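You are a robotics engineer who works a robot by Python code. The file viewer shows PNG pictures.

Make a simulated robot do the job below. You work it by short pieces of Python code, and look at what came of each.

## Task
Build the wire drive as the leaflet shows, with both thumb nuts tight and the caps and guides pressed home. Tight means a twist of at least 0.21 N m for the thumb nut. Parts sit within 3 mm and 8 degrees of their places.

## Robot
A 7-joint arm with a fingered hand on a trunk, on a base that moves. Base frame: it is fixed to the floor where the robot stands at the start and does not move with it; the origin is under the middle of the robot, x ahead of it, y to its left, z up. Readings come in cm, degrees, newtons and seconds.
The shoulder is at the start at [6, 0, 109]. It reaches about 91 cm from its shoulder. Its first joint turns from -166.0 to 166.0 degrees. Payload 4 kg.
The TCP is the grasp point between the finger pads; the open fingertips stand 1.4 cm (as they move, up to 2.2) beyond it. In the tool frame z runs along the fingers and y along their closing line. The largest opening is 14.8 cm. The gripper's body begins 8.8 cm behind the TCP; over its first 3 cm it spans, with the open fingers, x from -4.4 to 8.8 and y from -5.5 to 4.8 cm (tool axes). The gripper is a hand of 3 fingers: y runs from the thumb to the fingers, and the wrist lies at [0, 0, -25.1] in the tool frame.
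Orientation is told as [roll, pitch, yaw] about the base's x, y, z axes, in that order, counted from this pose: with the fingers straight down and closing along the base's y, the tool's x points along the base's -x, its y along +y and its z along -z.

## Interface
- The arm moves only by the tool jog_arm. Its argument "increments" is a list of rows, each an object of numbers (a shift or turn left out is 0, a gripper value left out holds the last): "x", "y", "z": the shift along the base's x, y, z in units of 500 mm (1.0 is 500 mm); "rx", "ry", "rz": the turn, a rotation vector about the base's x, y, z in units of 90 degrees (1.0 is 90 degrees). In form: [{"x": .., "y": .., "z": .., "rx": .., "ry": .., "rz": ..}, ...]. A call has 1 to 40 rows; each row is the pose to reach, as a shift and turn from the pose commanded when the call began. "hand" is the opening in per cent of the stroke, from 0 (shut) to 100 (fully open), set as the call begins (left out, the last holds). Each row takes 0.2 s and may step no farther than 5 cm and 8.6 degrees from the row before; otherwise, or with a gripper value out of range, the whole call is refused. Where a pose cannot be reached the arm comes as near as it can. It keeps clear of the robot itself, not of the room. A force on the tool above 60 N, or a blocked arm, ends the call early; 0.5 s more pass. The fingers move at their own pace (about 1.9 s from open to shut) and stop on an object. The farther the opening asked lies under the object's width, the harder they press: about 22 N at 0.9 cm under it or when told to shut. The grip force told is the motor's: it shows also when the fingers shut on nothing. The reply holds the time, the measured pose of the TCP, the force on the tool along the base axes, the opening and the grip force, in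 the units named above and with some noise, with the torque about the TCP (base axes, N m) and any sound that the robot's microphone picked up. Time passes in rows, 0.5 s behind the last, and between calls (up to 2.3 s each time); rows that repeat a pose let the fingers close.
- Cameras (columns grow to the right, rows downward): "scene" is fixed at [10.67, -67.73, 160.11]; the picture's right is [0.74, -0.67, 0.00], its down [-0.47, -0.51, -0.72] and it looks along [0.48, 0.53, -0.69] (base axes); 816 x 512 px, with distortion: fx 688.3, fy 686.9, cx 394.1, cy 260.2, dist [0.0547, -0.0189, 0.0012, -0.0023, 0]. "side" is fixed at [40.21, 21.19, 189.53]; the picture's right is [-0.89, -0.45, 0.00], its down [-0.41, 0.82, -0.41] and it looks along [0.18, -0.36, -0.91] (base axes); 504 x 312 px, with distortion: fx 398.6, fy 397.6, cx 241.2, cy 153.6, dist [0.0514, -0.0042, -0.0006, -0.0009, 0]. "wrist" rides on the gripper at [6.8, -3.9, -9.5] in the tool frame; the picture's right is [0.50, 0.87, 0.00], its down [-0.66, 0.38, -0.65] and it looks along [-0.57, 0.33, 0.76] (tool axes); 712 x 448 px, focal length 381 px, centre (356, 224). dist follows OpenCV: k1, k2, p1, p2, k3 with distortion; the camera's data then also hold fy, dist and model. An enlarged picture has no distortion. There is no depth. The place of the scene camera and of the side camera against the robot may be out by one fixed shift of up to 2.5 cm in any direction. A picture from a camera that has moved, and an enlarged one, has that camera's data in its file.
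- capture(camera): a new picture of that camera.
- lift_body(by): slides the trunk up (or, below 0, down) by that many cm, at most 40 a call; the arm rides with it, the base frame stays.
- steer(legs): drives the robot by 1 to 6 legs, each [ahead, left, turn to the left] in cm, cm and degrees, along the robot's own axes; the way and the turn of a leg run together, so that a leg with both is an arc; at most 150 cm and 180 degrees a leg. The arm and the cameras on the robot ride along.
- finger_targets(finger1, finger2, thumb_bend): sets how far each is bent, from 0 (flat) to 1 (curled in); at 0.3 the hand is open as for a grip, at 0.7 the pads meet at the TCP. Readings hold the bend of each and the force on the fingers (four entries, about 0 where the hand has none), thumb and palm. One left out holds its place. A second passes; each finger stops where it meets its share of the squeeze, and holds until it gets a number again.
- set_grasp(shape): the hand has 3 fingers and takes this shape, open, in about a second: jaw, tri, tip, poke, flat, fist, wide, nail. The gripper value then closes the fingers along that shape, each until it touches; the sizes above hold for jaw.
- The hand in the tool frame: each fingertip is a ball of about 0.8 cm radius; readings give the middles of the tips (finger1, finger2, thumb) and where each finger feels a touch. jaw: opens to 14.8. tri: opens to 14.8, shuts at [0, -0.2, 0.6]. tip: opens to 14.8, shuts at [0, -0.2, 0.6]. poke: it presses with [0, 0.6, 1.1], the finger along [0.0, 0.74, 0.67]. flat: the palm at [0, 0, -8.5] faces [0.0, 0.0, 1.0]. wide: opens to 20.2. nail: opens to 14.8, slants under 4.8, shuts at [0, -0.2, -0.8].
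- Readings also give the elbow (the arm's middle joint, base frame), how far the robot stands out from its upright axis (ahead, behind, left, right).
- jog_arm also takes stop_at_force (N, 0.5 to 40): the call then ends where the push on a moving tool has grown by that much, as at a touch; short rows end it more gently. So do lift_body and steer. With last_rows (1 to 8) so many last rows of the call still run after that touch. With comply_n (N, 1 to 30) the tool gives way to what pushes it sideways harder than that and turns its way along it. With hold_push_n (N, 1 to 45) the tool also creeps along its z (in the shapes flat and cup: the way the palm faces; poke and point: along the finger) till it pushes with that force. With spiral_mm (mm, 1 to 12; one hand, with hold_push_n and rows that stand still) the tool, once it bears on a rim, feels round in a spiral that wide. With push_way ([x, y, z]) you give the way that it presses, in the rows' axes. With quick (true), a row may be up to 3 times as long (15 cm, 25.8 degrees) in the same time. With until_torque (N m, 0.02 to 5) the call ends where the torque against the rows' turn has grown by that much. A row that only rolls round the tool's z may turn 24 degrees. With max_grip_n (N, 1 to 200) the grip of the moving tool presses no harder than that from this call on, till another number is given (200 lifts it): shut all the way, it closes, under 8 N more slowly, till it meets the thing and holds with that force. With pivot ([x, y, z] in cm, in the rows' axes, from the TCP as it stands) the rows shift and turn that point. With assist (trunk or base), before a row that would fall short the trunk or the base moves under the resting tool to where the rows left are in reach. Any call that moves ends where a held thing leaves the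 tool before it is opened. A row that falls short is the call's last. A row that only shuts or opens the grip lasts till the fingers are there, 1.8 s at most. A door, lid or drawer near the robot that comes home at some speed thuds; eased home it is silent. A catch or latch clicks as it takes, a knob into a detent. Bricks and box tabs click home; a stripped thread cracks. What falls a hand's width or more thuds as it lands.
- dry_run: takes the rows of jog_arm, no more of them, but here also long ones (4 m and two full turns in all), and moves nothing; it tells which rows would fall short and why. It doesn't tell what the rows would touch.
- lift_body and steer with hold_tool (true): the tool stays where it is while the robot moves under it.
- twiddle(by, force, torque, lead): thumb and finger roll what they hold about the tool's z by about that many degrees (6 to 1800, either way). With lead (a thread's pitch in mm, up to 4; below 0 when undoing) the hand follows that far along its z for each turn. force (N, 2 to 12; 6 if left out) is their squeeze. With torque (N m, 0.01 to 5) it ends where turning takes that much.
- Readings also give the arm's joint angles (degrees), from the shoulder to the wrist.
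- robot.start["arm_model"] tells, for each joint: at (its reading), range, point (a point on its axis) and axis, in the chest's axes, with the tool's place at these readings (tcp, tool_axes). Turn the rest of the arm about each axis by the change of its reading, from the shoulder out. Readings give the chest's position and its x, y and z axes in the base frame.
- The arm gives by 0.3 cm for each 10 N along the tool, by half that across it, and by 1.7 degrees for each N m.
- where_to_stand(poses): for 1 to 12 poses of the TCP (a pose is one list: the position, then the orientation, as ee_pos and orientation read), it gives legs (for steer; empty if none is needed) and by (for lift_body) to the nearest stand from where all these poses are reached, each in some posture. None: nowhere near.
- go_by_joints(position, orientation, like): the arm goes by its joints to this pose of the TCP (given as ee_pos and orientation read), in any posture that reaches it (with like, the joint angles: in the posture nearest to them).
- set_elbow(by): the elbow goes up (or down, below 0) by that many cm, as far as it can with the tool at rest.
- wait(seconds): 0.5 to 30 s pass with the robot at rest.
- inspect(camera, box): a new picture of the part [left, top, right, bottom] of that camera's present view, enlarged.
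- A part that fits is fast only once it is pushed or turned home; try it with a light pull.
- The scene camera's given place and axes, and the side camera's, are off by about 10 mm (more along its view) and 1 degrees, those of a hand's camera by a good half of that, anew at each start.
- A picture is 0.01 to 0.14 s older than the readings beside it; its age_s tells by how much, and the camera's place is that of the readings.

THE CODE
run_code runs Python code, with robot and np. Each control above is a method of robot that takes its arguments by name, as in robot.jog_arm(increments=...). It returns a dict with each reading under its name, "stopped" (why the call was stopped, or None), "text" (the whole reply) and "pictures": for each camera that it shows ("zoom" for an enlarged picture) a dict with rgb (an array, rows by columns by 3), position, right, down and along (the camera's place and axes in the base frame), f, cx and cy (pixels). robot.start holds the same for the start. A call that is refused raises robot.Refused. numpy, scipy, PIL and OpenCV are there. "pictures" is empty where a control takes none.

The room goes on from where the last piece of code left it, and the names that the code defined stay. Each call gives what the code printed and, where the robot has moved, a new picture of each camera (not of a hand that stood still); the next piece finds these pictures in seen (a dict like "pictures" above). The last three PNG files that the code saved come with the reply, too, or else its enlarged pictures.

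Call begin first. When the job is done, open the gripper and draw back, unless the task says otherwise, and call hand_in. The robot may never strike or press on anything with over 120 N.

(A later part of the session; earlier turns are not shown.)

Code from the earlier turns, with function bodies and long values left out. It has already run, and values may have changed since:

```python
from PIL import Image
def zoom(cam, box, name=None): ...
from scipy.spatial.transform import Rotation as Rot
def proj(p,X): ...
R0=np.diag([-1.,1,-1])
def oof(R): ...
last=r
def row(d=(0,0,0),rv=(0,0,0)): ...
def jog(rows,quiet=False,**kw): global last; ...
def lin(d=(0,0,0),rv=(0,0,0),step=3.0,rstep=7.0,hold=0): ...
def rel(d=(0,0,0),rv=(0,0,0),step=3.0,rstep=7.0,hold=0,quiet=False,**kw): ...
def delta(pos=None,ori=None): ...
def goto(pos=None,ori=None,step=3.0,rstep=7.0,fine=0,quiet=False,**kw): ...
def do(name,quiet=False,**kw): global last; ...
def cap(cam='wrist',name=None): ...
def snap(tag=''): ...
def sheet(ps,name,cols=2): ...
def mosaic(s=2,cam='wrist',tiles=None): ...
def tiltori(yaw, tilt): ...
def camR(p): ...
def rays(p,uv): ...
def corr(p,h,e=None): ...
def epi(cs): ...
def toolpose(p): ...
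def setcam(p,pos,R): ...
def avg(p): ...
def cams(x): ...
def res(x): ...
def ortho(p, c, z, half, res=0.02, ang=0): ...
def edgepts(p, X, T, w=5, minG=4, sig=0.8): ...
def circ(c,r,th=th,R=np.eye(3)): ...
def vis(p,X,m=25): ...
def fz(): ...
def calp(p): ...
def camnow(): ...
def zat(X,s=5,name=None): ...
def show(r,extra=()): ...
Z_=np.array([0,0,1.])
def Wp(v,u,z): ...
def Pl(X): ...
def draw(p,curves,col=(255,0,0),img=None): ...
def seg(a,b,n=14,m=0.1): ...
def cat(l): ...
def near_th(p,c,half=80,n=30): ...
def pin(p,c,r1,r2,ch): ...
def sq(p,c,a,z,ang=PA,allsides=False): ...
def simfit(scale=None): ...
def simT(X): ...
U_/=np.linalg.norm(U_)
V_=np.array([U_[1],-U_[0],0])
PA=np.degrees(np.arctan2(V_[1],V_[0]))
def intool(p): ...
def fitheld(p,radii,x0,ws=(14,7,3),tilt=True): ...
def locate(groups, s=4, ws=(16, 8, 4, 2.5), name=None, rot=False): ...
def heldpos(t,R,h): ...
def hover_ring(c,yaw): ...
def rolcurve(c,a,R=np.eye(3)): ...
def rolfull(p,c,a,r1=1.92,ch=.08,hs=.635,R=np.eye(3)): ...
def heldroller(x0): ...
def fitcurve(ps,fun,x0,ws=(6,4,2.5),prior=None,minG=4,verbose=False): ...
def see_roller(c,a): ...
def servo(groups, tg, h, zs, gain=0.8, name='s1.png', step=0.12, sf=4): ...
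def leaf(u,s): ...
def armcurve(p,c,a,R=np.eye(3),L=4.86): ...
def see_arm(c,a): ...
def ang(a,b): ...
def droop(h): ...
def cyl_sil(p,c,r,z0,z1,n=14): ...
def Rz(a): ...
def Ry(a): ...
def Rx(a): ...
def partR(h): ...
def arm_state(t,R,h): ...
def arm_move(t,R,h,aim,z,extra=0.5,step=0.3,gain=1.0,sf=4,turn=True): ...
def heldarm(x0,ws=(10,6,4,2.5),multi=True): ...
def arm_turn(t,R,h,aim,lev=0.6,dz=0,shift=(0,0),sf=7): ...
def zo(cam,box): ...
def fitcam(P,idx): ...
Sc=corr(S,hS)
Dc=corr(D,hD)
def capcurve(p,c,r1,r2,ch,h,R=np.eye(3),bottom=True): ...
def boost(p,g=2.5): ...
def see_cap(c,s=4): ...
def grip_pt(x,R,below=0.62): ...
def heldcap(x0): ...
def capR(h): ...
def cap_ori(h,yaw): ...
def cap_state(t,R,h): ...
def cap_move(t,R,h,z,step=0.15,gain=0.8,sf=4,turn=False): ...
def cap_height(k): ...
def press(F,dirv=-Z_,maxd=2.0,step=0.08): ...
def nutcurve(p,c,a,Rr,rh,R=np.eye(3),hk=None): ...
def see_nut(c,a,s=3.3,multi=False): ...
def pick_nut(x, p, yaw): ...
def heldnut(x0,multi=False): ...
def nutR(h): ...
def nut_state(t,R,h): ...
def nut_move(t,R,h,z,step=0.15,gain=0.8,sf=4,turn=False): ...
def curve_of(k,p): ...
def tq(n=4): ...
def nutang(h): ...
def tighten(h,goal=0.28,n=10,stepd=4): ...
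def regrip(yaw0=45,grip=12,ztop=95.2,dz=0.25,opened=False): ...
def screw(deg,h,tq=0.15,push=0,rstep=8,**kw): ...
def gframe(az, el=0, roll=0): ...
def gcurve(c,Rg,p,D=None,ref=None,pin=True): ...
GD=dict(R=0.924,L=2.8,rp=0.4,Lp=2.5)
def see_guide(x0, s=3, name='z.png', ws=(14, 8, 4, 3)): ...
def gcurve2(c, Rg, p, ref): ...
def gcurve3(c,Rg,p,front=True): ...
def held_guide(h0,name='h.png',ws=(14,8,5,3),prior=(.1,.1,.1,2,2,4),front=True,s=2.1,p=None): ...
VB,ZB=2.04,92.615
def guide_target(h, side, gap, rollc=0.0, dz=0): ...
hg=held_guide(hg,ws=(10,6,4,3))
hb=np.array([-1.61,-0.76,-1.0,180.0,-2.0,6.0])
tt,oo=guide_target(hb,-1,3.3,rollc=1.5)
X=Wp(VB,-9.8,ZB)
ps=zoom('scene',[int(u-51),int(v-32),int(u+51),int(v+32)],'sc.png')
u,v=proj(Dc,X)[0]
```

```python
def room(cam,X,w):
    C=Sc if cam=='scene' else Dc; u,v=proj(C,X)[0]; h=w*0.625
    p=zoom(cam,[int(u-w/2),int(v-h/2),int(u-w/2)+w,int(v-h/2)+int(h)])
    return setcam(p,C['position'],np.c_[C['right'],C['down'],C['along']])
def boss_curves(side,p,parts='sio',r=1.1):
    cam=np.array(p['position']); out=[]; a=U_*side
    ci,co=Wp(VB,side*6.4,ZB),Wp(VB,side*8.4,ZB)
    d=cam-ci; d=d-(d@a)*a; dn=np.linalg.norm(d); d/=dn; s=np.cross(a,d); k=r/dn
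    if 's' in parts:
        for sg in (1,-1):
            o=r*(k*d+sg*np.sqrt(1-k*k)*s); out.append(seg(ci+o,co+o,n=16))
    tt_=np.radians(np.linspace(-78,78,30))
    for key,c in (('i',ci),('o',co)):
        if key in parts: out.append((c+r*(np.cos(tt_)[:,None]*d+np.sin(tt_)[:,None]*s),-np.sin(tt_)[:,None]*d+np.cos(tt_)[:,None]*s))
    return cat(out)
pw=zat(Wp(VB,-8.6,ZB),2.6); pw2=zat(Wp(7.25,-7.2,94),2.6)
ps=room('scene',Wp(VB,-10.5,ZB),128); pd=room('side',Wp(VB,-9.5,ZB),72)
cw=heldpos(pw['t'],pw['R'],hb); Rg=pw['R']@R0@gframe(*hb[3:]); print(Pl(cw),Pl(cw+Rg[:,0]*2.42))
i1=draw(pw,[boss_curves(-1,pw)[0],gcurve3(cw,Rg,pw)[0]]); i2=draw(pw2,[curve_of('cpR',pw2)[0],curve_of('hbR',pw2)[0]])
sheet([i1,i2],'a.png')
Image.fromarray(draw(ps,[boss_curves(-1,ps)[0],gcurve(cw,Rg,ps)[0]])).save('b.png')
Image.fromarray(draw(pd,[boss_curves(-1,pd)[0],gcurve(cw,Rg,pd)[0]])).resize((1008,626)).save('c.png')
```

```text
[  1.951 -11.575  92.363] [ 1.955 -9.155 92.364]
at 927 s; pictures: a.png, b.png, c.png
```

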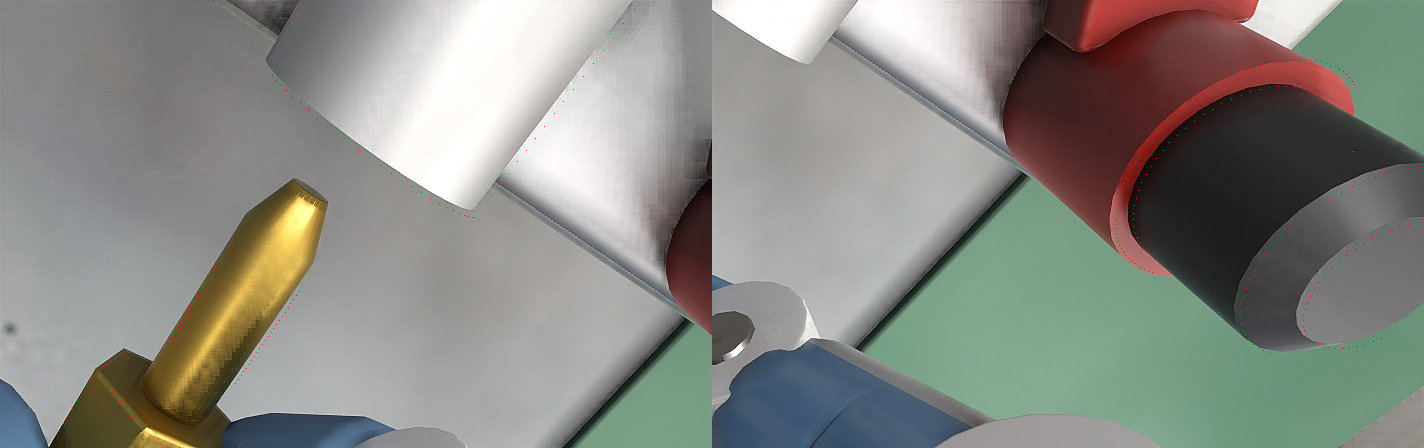

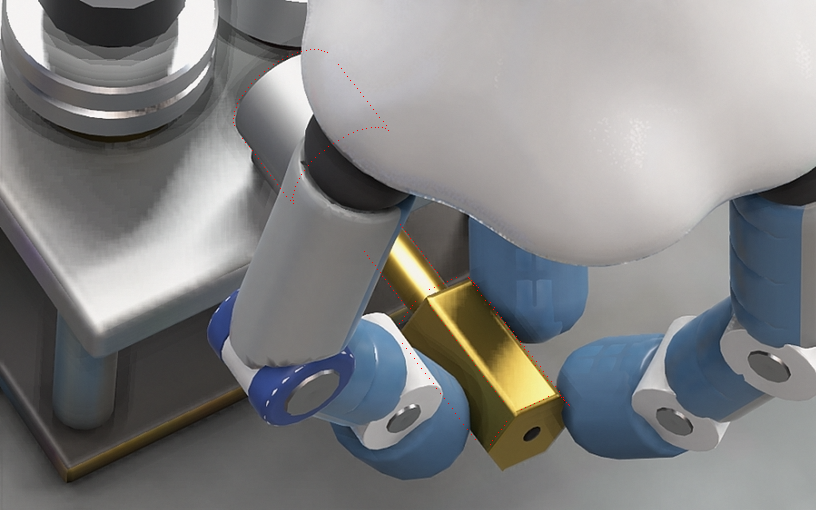

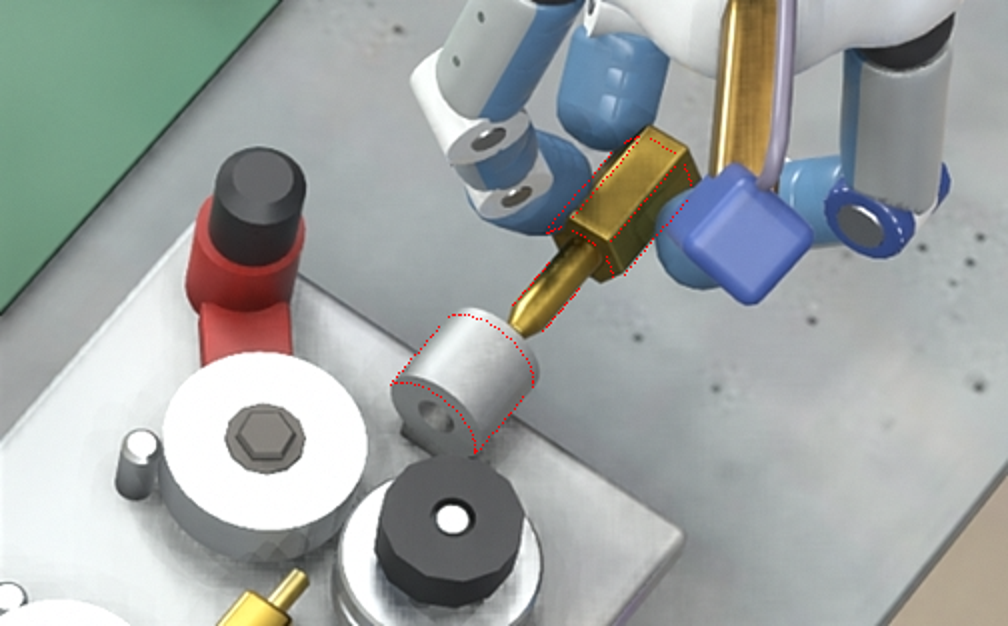

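```python
def hexP(c,Rg): return [c+GD['R']*(np.cos(t)*Rg[:,1]+np.sin(t)*Rg[:,2]) for t in np.radians(np.arange(6)*60.)]
def pinsil(c,Rg,p,s0,s1,n=16):
    a=Rg[:,0]; d=np.array(p['position'])-c; d=d-(d@a)*a; dn=np.linalg.norm(d); d/=dn; s=np.cross(a,d); k=GD['rp']/dn
    return [seg(c+GD['rp']*(k*d+sg*np.sqrt(1-k*k)*s)+a*s0,c+GD['rp']*(k*d+sg*np.sqrt(1-k*k)*s)+a*s1,n=n,m=0) for sg in (1,-1)]
def gedges(c,Rg,longs,fr,re):
    P=hexP(c,Rg); a=Rg[:,0]; L=GD['L']
    return [seg(P[i],P[i]-a*L,n=14) for i in longs]+[seg(P[i],P[(i+1)%6],n=6,m=.2) for i in fr]+[seg(P[i]-a*L,P[(i+1)%6]-a*L,n=6,m=.2) for i in re]
def shift(cv,d): return cv[0]+d,cv[1]
def joint_R(hb,name='j.png'):
    pw=zat(Wp(VB,-8.6,ZB),2.6); pw2=zat(Wp(7.25,-7.2,94),2.6); pw3=zat(heldpos(pw['t'],pw['R'],hb),2.1)
    ps=room('scene',Wp(VB,-10,ZB),128); pd=room('side',Wp(VB,-9.0,ZB),72)
    for p,k in zip((pw,pw2,pw3,ps,pd),('wb','wc','wg','s','d')): p['k']=k
    cw=heldpos(pw['t'],pw['R'],hb); Rg=pw['R']@R0@gframe(*hb[3:]); e=Rot.from_matrix(Rg).as_euler('ZYX',degrees=True)
    cb=boss_curves(-1,pw,'so'); cc=cat([curve_of('cpR',pw2),curve_of('hbR',pw2)]); db=boss_curves(-1,pd); sb=cat([boss_curves(-1,ps,'i'),curve_of('rnR',ps)])
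    def fun(x,p):
        c,G=x[:3],gframe(*x[3:6]); k=p['k']
        if k=='wb': return shift(cb,x[6:9])
        if k=='wc': return shift(cc,x[6:9])
        if k=='wg': return shift(gcurve3(c,G,p),x[6:9])
        if k=='s': return shift(cat([sb]+gedges(c,G,[1,2],[0,1],[0,1,2,3,4,5])+pinsil(c,G,p,0.7,1.3,8)),p['right']*x[9]+p['down']*x[10])
        if k=='d': return shift(cat([db]+gedges(c,G,[0,1,2],[0,1,2,5],[0,1])+pinsil(c,G,p,0.4,1.6)),p['right']*x[11]+p['down']*x[12])
    x0=np.r_[cw,e[0],-e[1],e[2],np.zeros(7)]; P=[pw,pw2,pw3,ps,pd]
    x,er,n=fitcurve(P,fun,x0,ws=(12,8,5,3,2.5),prior=[.3]*3+[3,3,4]+[.2]*7)
    G=gframe(*x[3:6]); Ru=pw['R']@R0; h=np.r_[Ru.T@(x[:3]+x[6:9]-pw['t']),Rot.from_matrix(Ru.T@G).as_euler('ZYX',degrees=True)*[1,-1,1]]
    print('shoulder',Pl(x[:3])-[VB,0,ZB],'tip',Pl(x[:3]+G[:,0]*GD['Lp'])-[VB,0,ZB],'az err',x[3]-PA-90,'el',x[4],'roll',x[5],'cam off',x[6:],er,n,'\nheld',h)
    ims=[draw(p,[fun(x,p)[0]]) for p in P]; ims=[np.array(Image.fromarray(i).resize((712,448))) for i in ims]
    sheet([ims[0],ims[2],ims[3],ims[4]],name); return x,h
xj,hj=joint_R(hb)
```

```text
shoulder [ -0.043 -11.587  -0.323] tip [-0.027 -9.168 -0.38 ] az err -0.37240521468957866 el -1.365550005335096 roll 2.292315422121877 cam off [-0.03   0.    -0.05   0.024  0.044  0.137 -0.144] 0.27 606 
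held [ -1.587  -0.753  -1.12  179.841  -3.403   6.996]
at 927 s; pictures: j.png
```

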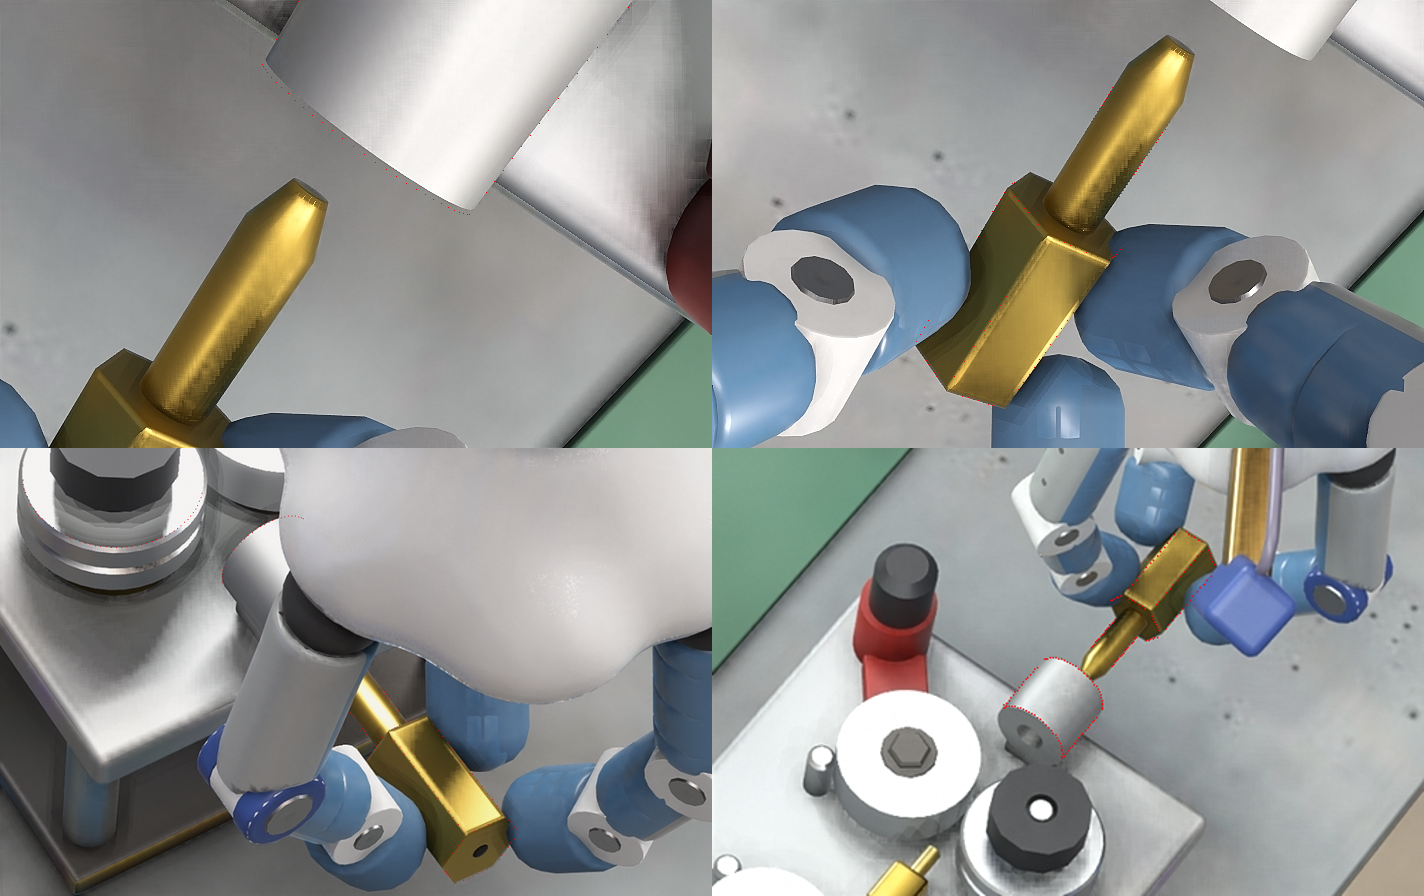

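```python
def correct(x,side,gap,gain=0.9,rot=True,**kw):
    G=gframe(*x[3:6]); Gt=gframe(PA-90*side,0,x[5]); rv=Rot.from_matrix(Gt@G.T).as_rotvec()*(gain if rot else 0)
    pt=x[:3]+G[:,0]*1.5; tgt=Wp(VB,side*(8.4+gap-1.5),ZB); d=(tgt-pt); du=(d@U_)*U_; d=du+(d-du)*gain
    t=np.array(last['ee_pos']); d=d-np.cross(rv,pt-t)
    return rel(d,np.degrees(rv),step=0.08,rstep=0.5,hold=2,**kw)
correct(xj,-1,2.75,stop_at_force=3.5)
xj,hj=joint_R(hj)
```

```text
t 928.5 pos [49.55, -41.39, 93.66] ori [4.7, 3.2, -101.7] F [0.21, 0.11, -0.43] T [-0.02, 0.02, 0.01] w 1.51 gf 4.1 ff [2.3, 1.9, 0.0, 0.0, 4.6, 0.1] stop None
   >> touch: [[0.95, 0.11, 0.93], [-1.21, 0.14, 1.0], [-0.04, -1.71, 0.83]]
shoulder [  0.154 -11.183  -0.116] tip [ 0.152 -8.763 -0.132] az err 0.03272017463608279 el -0.395449718152161 roll 2.4199452891172943 cam off [ 0.025 -0.026  0.053  0.023  0.043  0.137 -0.146] 0.27 640 
held [ -1.577  -0.749  -1.138 179.811  -3.659   7.113]
at 929 s; pictures: scene, wrist, side, j.png
```

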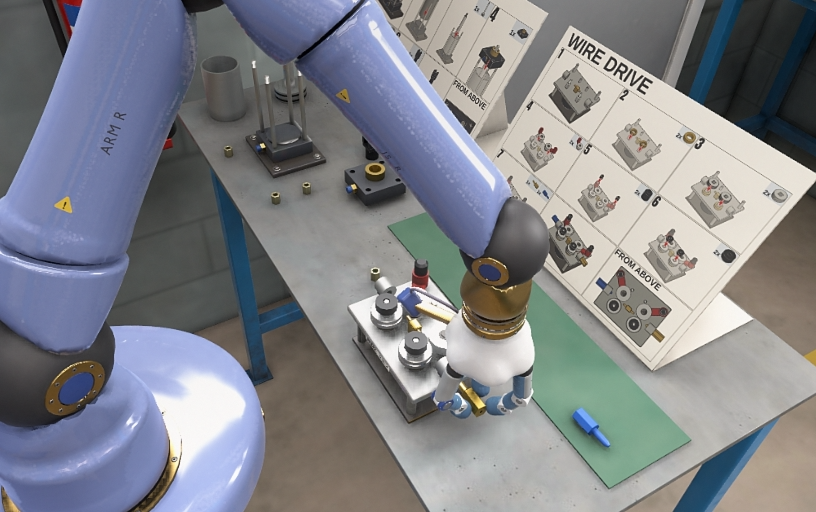

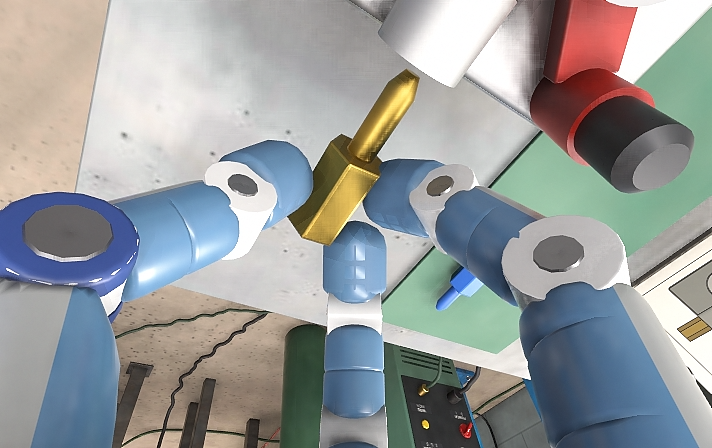

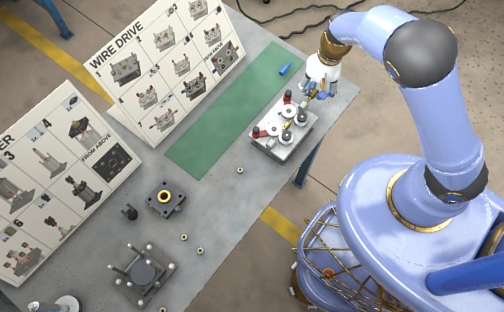

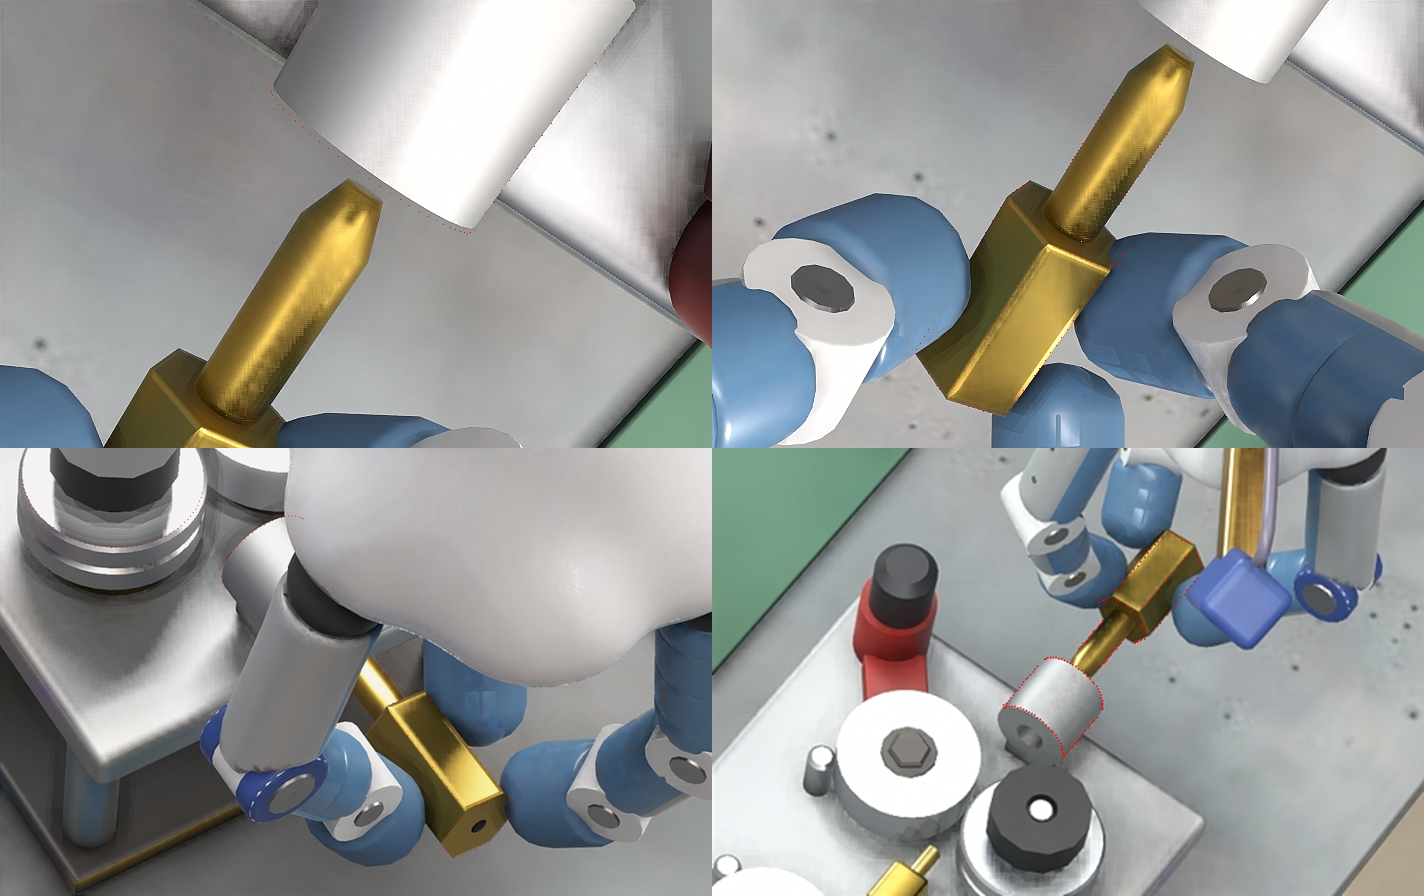

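```python
correct(xj,-1,2.55,gain=0.9,rot=False,stop_at_force=3.5)
xj,hj=joint_R(hj)
if np.hypot(*(Pl(xj[:3])-[VB,0,ZB])[[0,2]])>0.07:
    correct(xj,-1,2.5,gain=0.8,rot=False,stop_at_force=3.5)
    xj,hj=joint_R(hj)
```

```text
t 929.9 pos [49.19, -41.23, 93.72] ori [4.7, 3.2, -101.8] F [0.31, 0.01, -0.59] T [-0.03, -0.04, 0.02] w 1.51 gf 4.5 ff [2.2, 1.9, 0.0, 0.0, 4.7, 0.0] stop None
   >> touch: [[0.86, 0.05, 0.89], [-1.15, 0.18, 1.0], [-0.06, -1.66, 0.82]]
shoulder [ -0.049 -10.925   0.011] tip [-0.051 -8.505 -0.008] az err 0.0427360520402118 el -0.4581924288551827 roll 2.353151634752052 cam off [-0.122 -0.115  0.032  0.024  0.044  0.136 -0.146] 0.26 643 
held [ -1.576  -0.748  -1.14  179.865  -3.656   7.063]
at 930 s; pictures: scene, wrist, side, j.png
```

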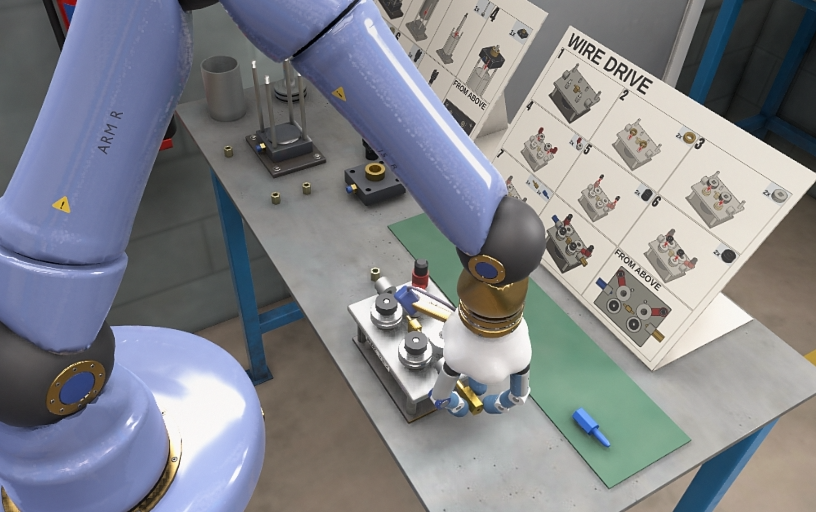

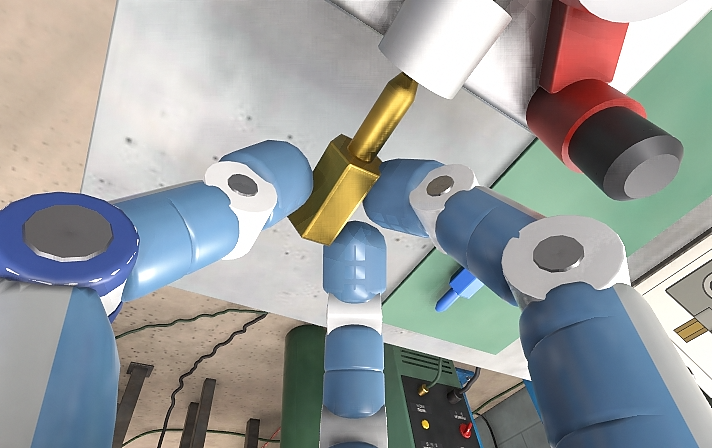

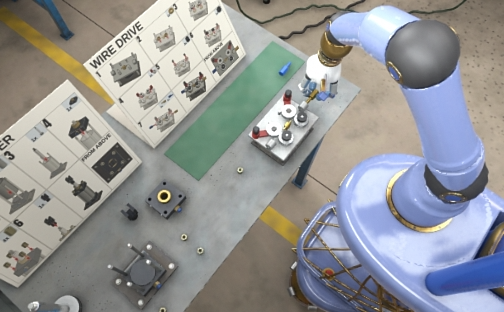

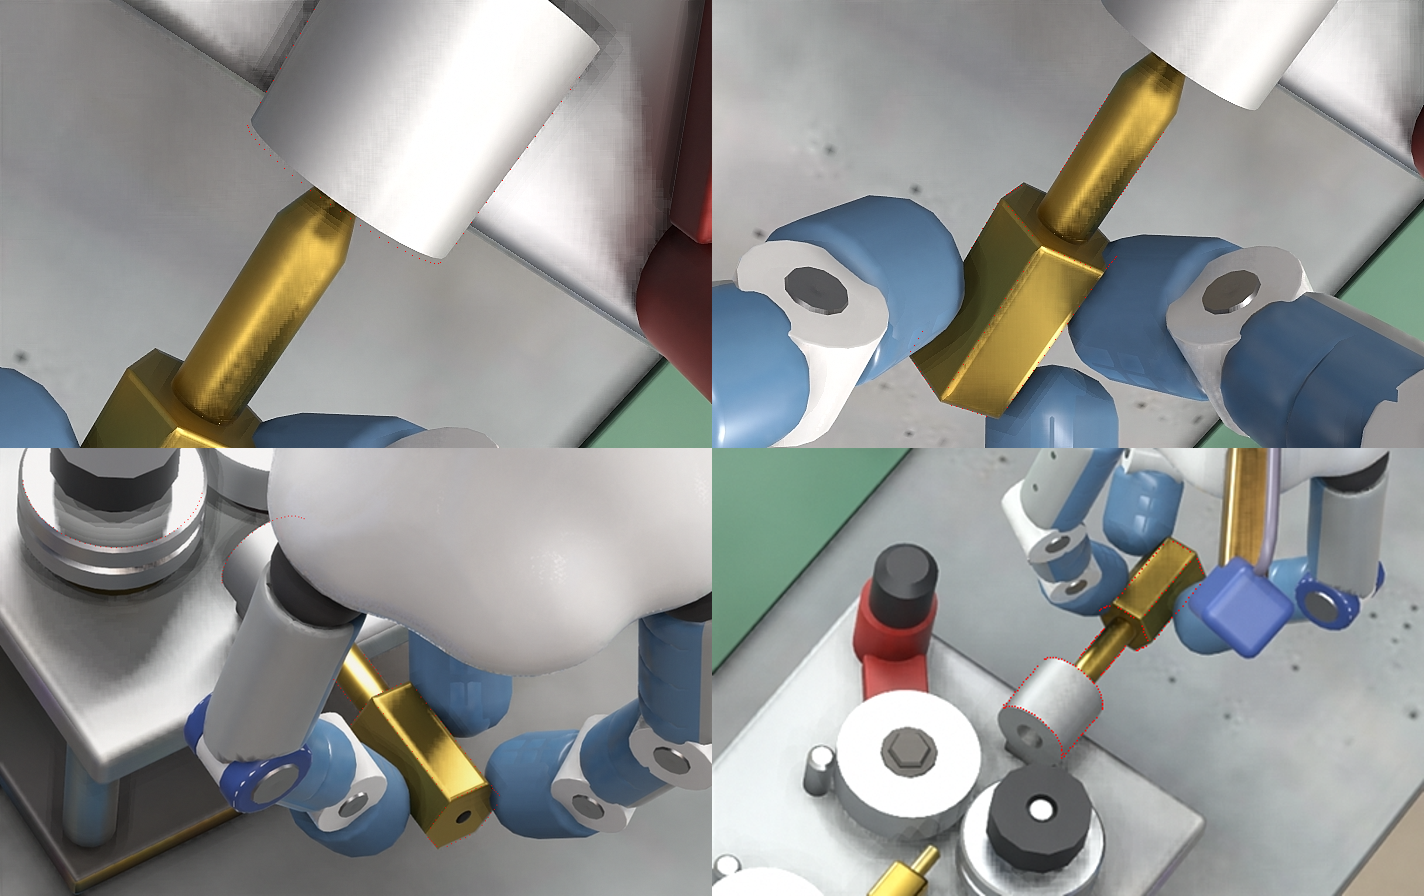

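```python
for i in range(2):
    r=rel(U_*0.5+V_*0.01,step=0.06,hold=2,stop_at_force=3.0)
    if r['stopped']: break
xj,hj=joint_R(hj)
```

```text
t 932.3 pos [49.46, -40.65, 93.83] ori [4.8, 3.2, -101.8] F [0.1, -0.27, -0.67] T [-0.01, 0.01, 0.01] w 1.51 gf 4.6 ff [2.3, 2.0, 0.0, 0.0, 4.5, 0.1] stop None
   >> touch: [[0.85, -0.03, 0.88], [-1.16, 0.14, 1.02], [-0.03, -1.82, 0.78]]
t 934.7 pos [49.62, -40.25, 93.8] ori [4.8, 3.2, -101.7] F [0.3, -0.07, -0.44] T [0.01, 0.0, -0.01] w 1.5 gf 4.4 ff [2.6, 1.9, 0.0, 0.1, 4.5, 0.0] stop None
   >> touch: [[0.93, 0.02, 0.88], [-1.19, 0.14, 0.98], [0.02, -1.73, 0.82]]
shoulder [-0.063 -9.838  0.065] tip [-0.047 -7.418  0.062] az err -0.38750715411985936 el -0.08355396636001512 roll 2.781756101143804 cam off [ 0.022 -0.102  0.07   0.079  0.138  0.125 -0.155] 0.29 597 
held [ -1.645  -0.768  -1.052 179.351  -3.331   7.535]
at 935 s; pictures: scene, wrist, side, j.png
```

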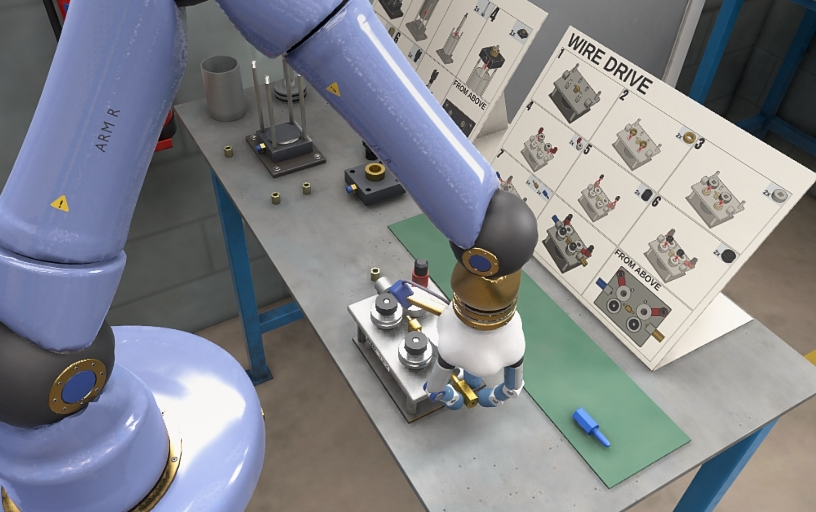

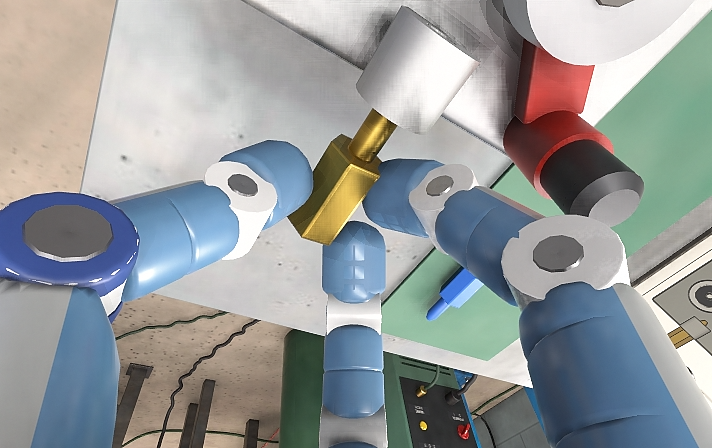

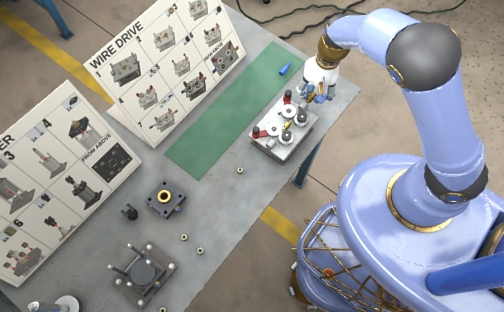

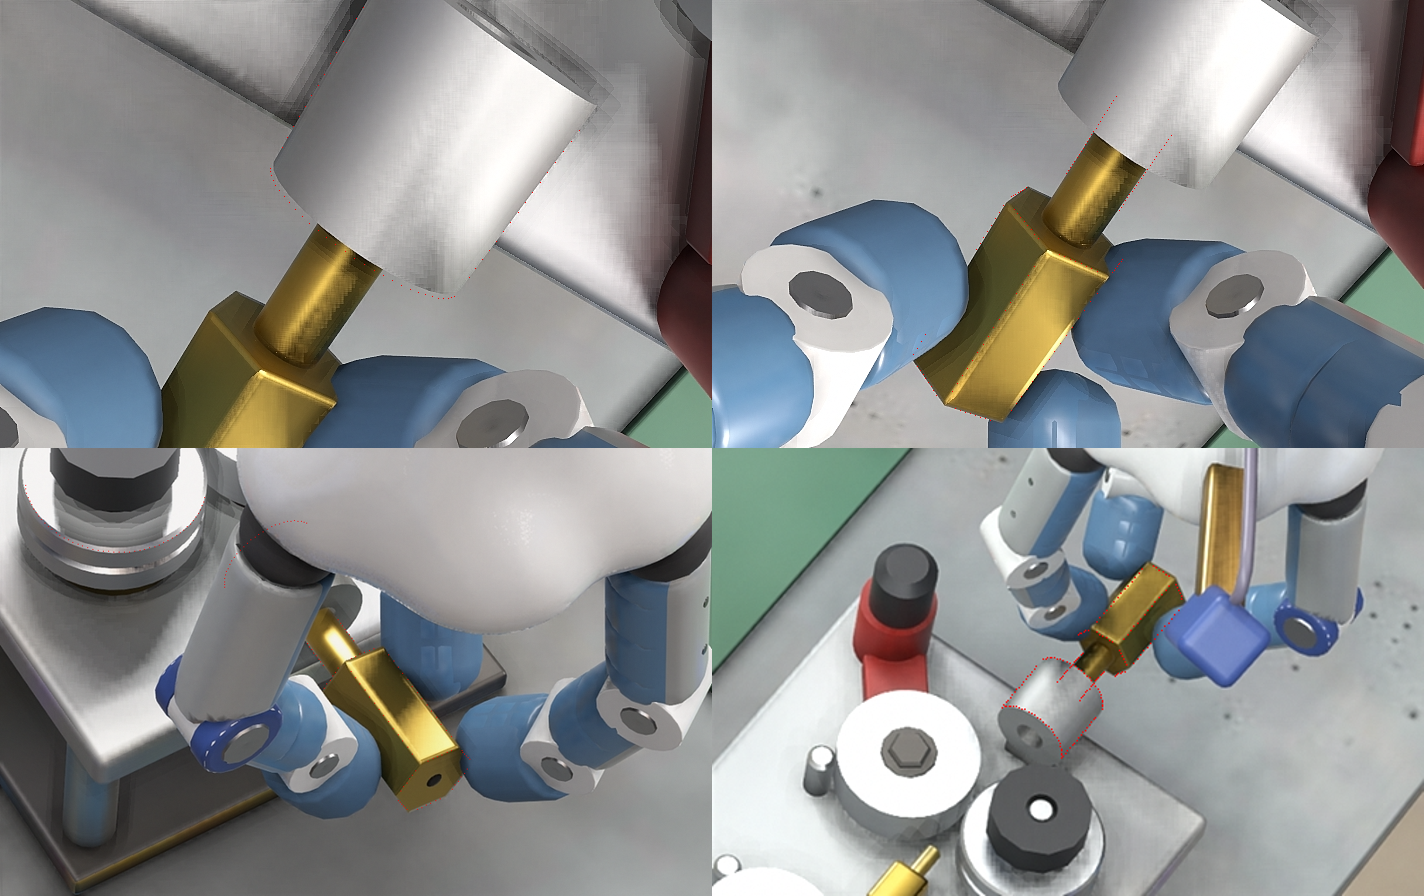

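```python
def look_boss(side,name='lb.png'):
    pw=zat(Wp(VB,side*8.4,ZB),2.2); ps=room('scene',Wp(VB,side*9,ZB),128); pd=room('side',Wp(VB+1,side*8.0,ZB+1),72)
    pw2=zat(Wp(VB,side*8.4,ZB),5)
    sheet([np.array(Image.fromarray(p['rgb']).resize((712,448))) for p in (pw,pw2,ps,pd)],name)
for i in range(2):
    r=rel(U_*0.45+V_*0.01-Z_*0.02,step=0.06,hold=2,stop_at_force=3.0)
    if r['stopped']: break
look_boss(-1)
```

```text
t 936.9 pos [49.75, -39.64, 93.71] ori [4.7, 3.2, -101.8] F [0.01, 0.05, -0.45] T [0.01, 0.01, -0.02] w 1.5 gf 4.4 ff [2.3, 2.1, 0.0, 0.0, 4.4, 0.0] stop None
   >> touch: [[0.9, 0.02, 0.91], [-1.2, 0.09, 0.99], [-0.02, -1.66, 0.78]]
t 939.1 pos [49.82, -39.47, 93.79] ori [4.8, 3.2, -101.7] F [0.01, 0.19, -0.56] T [0.0, 0.0, -0.01] w 1.5 gf 4.6 ff [2.3, 1.9, 0.1, 0.0, 4.3, 0.0] stop None
   >> touch: [[0.89, -0.02, 0.88], [-1.2, 0.08, 0.93], [0.0, -1.71, 0.74]]
at 939 s; pictures: scene, wrist, side, lb.png
```

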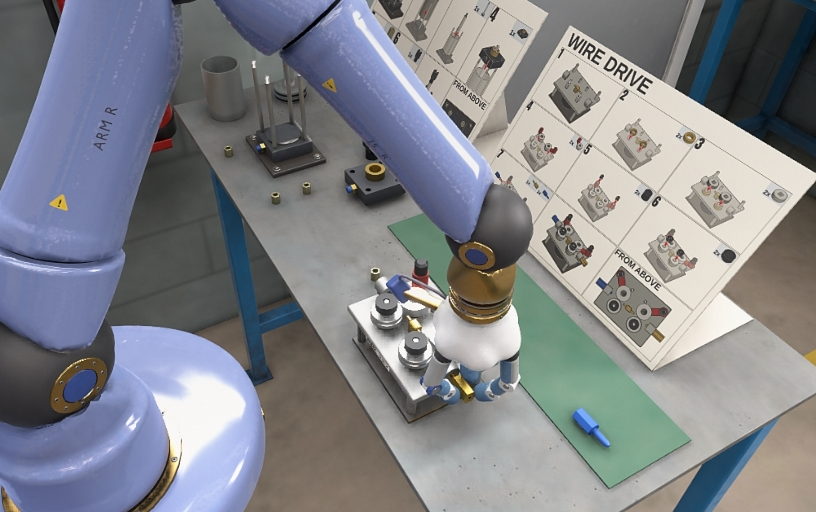

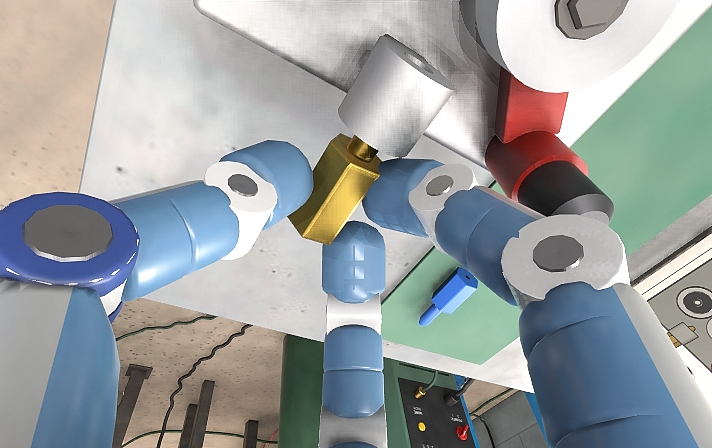

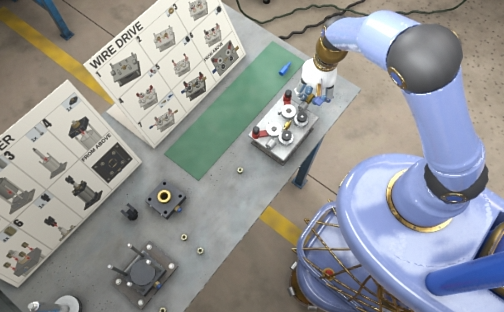

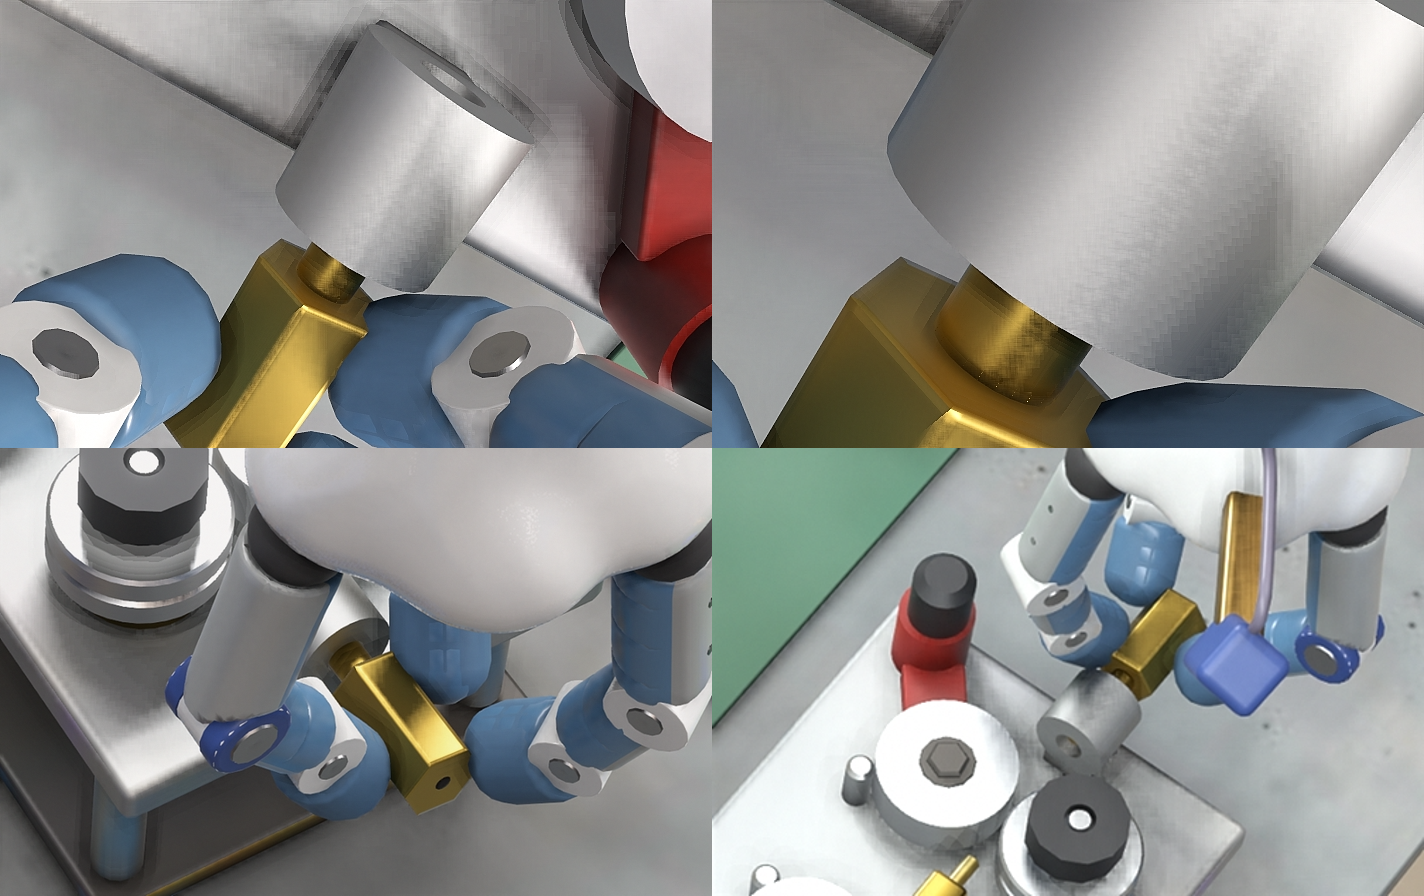

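```python
r=rel(U_*0.7,step=0.05,hold=2,stop_at_force=3.5)
look_boss(-1)
```

```text
t 942.5 pos [49.93, -38.56, 93.79] ori [4.8, 3.2, -101.8] F [0.12, -0.76, -0.63] T [0.01, 0.01, 0.0] w 1.49 gf 4.4 ff [2.9, 1.9, 0.1, 0.0, 4.2, 0.0] stop None
   >> touch: [[1.17, 0.08, 0.83], [-1.16, 0.08, 0.96], [0.04, -1.72, 0.95]]
at 943 s; pictures: scene, wrist, side, lb.png
```

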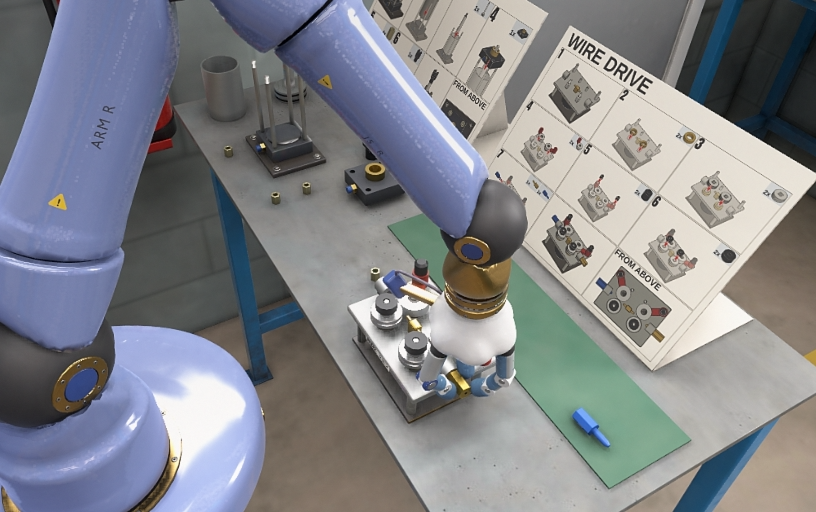

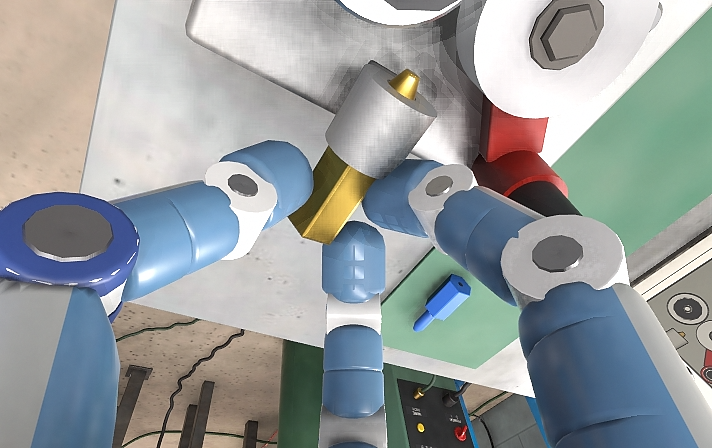

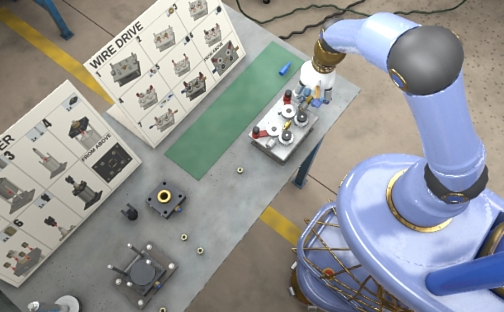

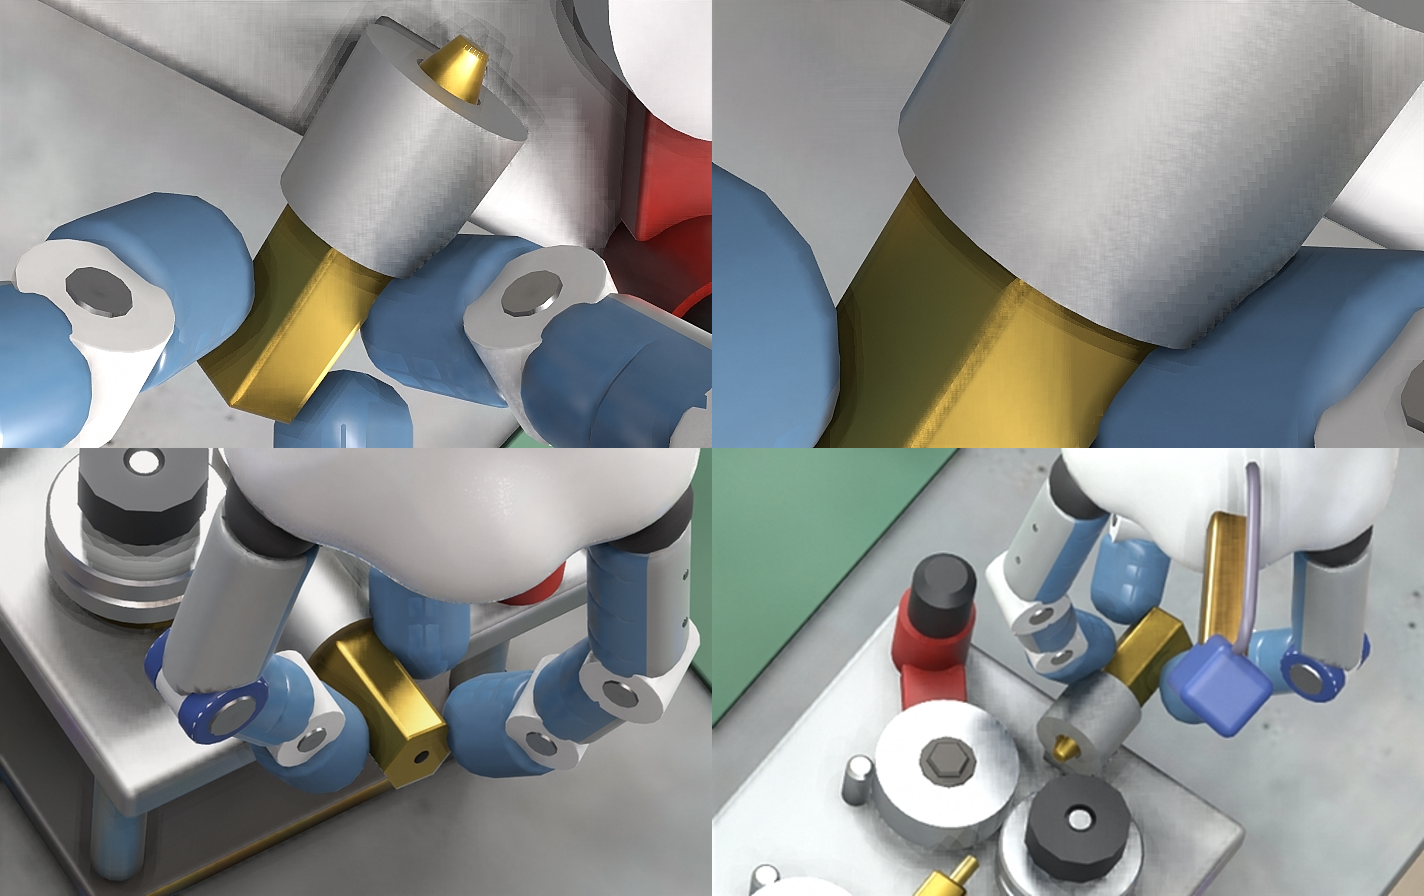

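```python
r=rel(U_*0.25,step=0.04,hold=3,stop_at_force=3.5)
look_boss(-1,'lb0.png')
r=do('finger_targets',thumb_bend=0.59); print(r['fingertips'])
r=rel(V_*0.3-U_*0.1,step=0.08,hold=2)
r=do('finger_targets',thumb_bend=0.55); print(r['fingertips'])
look_boss(-1)
```

```text
t 944.7 pos [49.83, -38.52, 93.88] ori [4.7, 3.2, -101.8] F [0.67, -2.48, 1.48] T [0.01, 0.04, -0.03] w 1.2 gf 4.8 ff [3.4, 1.4, 0.0, 0.0, 4.3, 0.0] stop None
   >> touch: [[1.28, 0.2, 0.94], [-0.92, 0.16, 1.13], [0.05, -1.47, 0.99]]
t 946.0 pos [50.21, -38.56, 93.83] ori [4.9, 3.2, -101.8] F [2.31, -2.81, 2.14] T [-0.02, 0.0, -0.05] w 2.03 gf 3.1 ff [3.6, 2.2, 0.1, 0.0, 0.0, 0.0] stop None
   >> touch: [[0.97, 0.13, 0.74], [-0.59, 0.01, 0.92], -]
[[0.68, 0.4, 0.45], [-0.65, 0.45, 0.62], [-0.02, -3.08, 0.71]]
t 947.3 pos [50.28, -38.53, 93.7] ori [4.7, 3.3, -101.8] F [0.78, -0.64, 1.07] T [0.03, -0.01, 0.0] w 1.74 gf 1.3 ff [2.3, 0.1, 0.0, 0.0, 0.1, 0.0] stop None
   >> touch: [[0.9, 0.02, 0.73], -, -]
t 948.2 pos [50.28, -38.53, 93.7] ori [4.7, 3.3, -101.8] F [0.46, -0.66, 0.79] T [0.0, -0.05, -0.03] w 2.35 gf 1.4 ff [2.0, 0.0, 0.0, 0.0, 0.0, 0.0] stop None
   >> touch: [[0.84, 0.04, 0.66], -, -]
[[0.71, 0.23, 0.47], [-0.78, 0.37, 0.69], [0.01, -3.64, 0.58]]
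at 948 s; pictures: scene, wrist, side, lb0.png, lb.png
```

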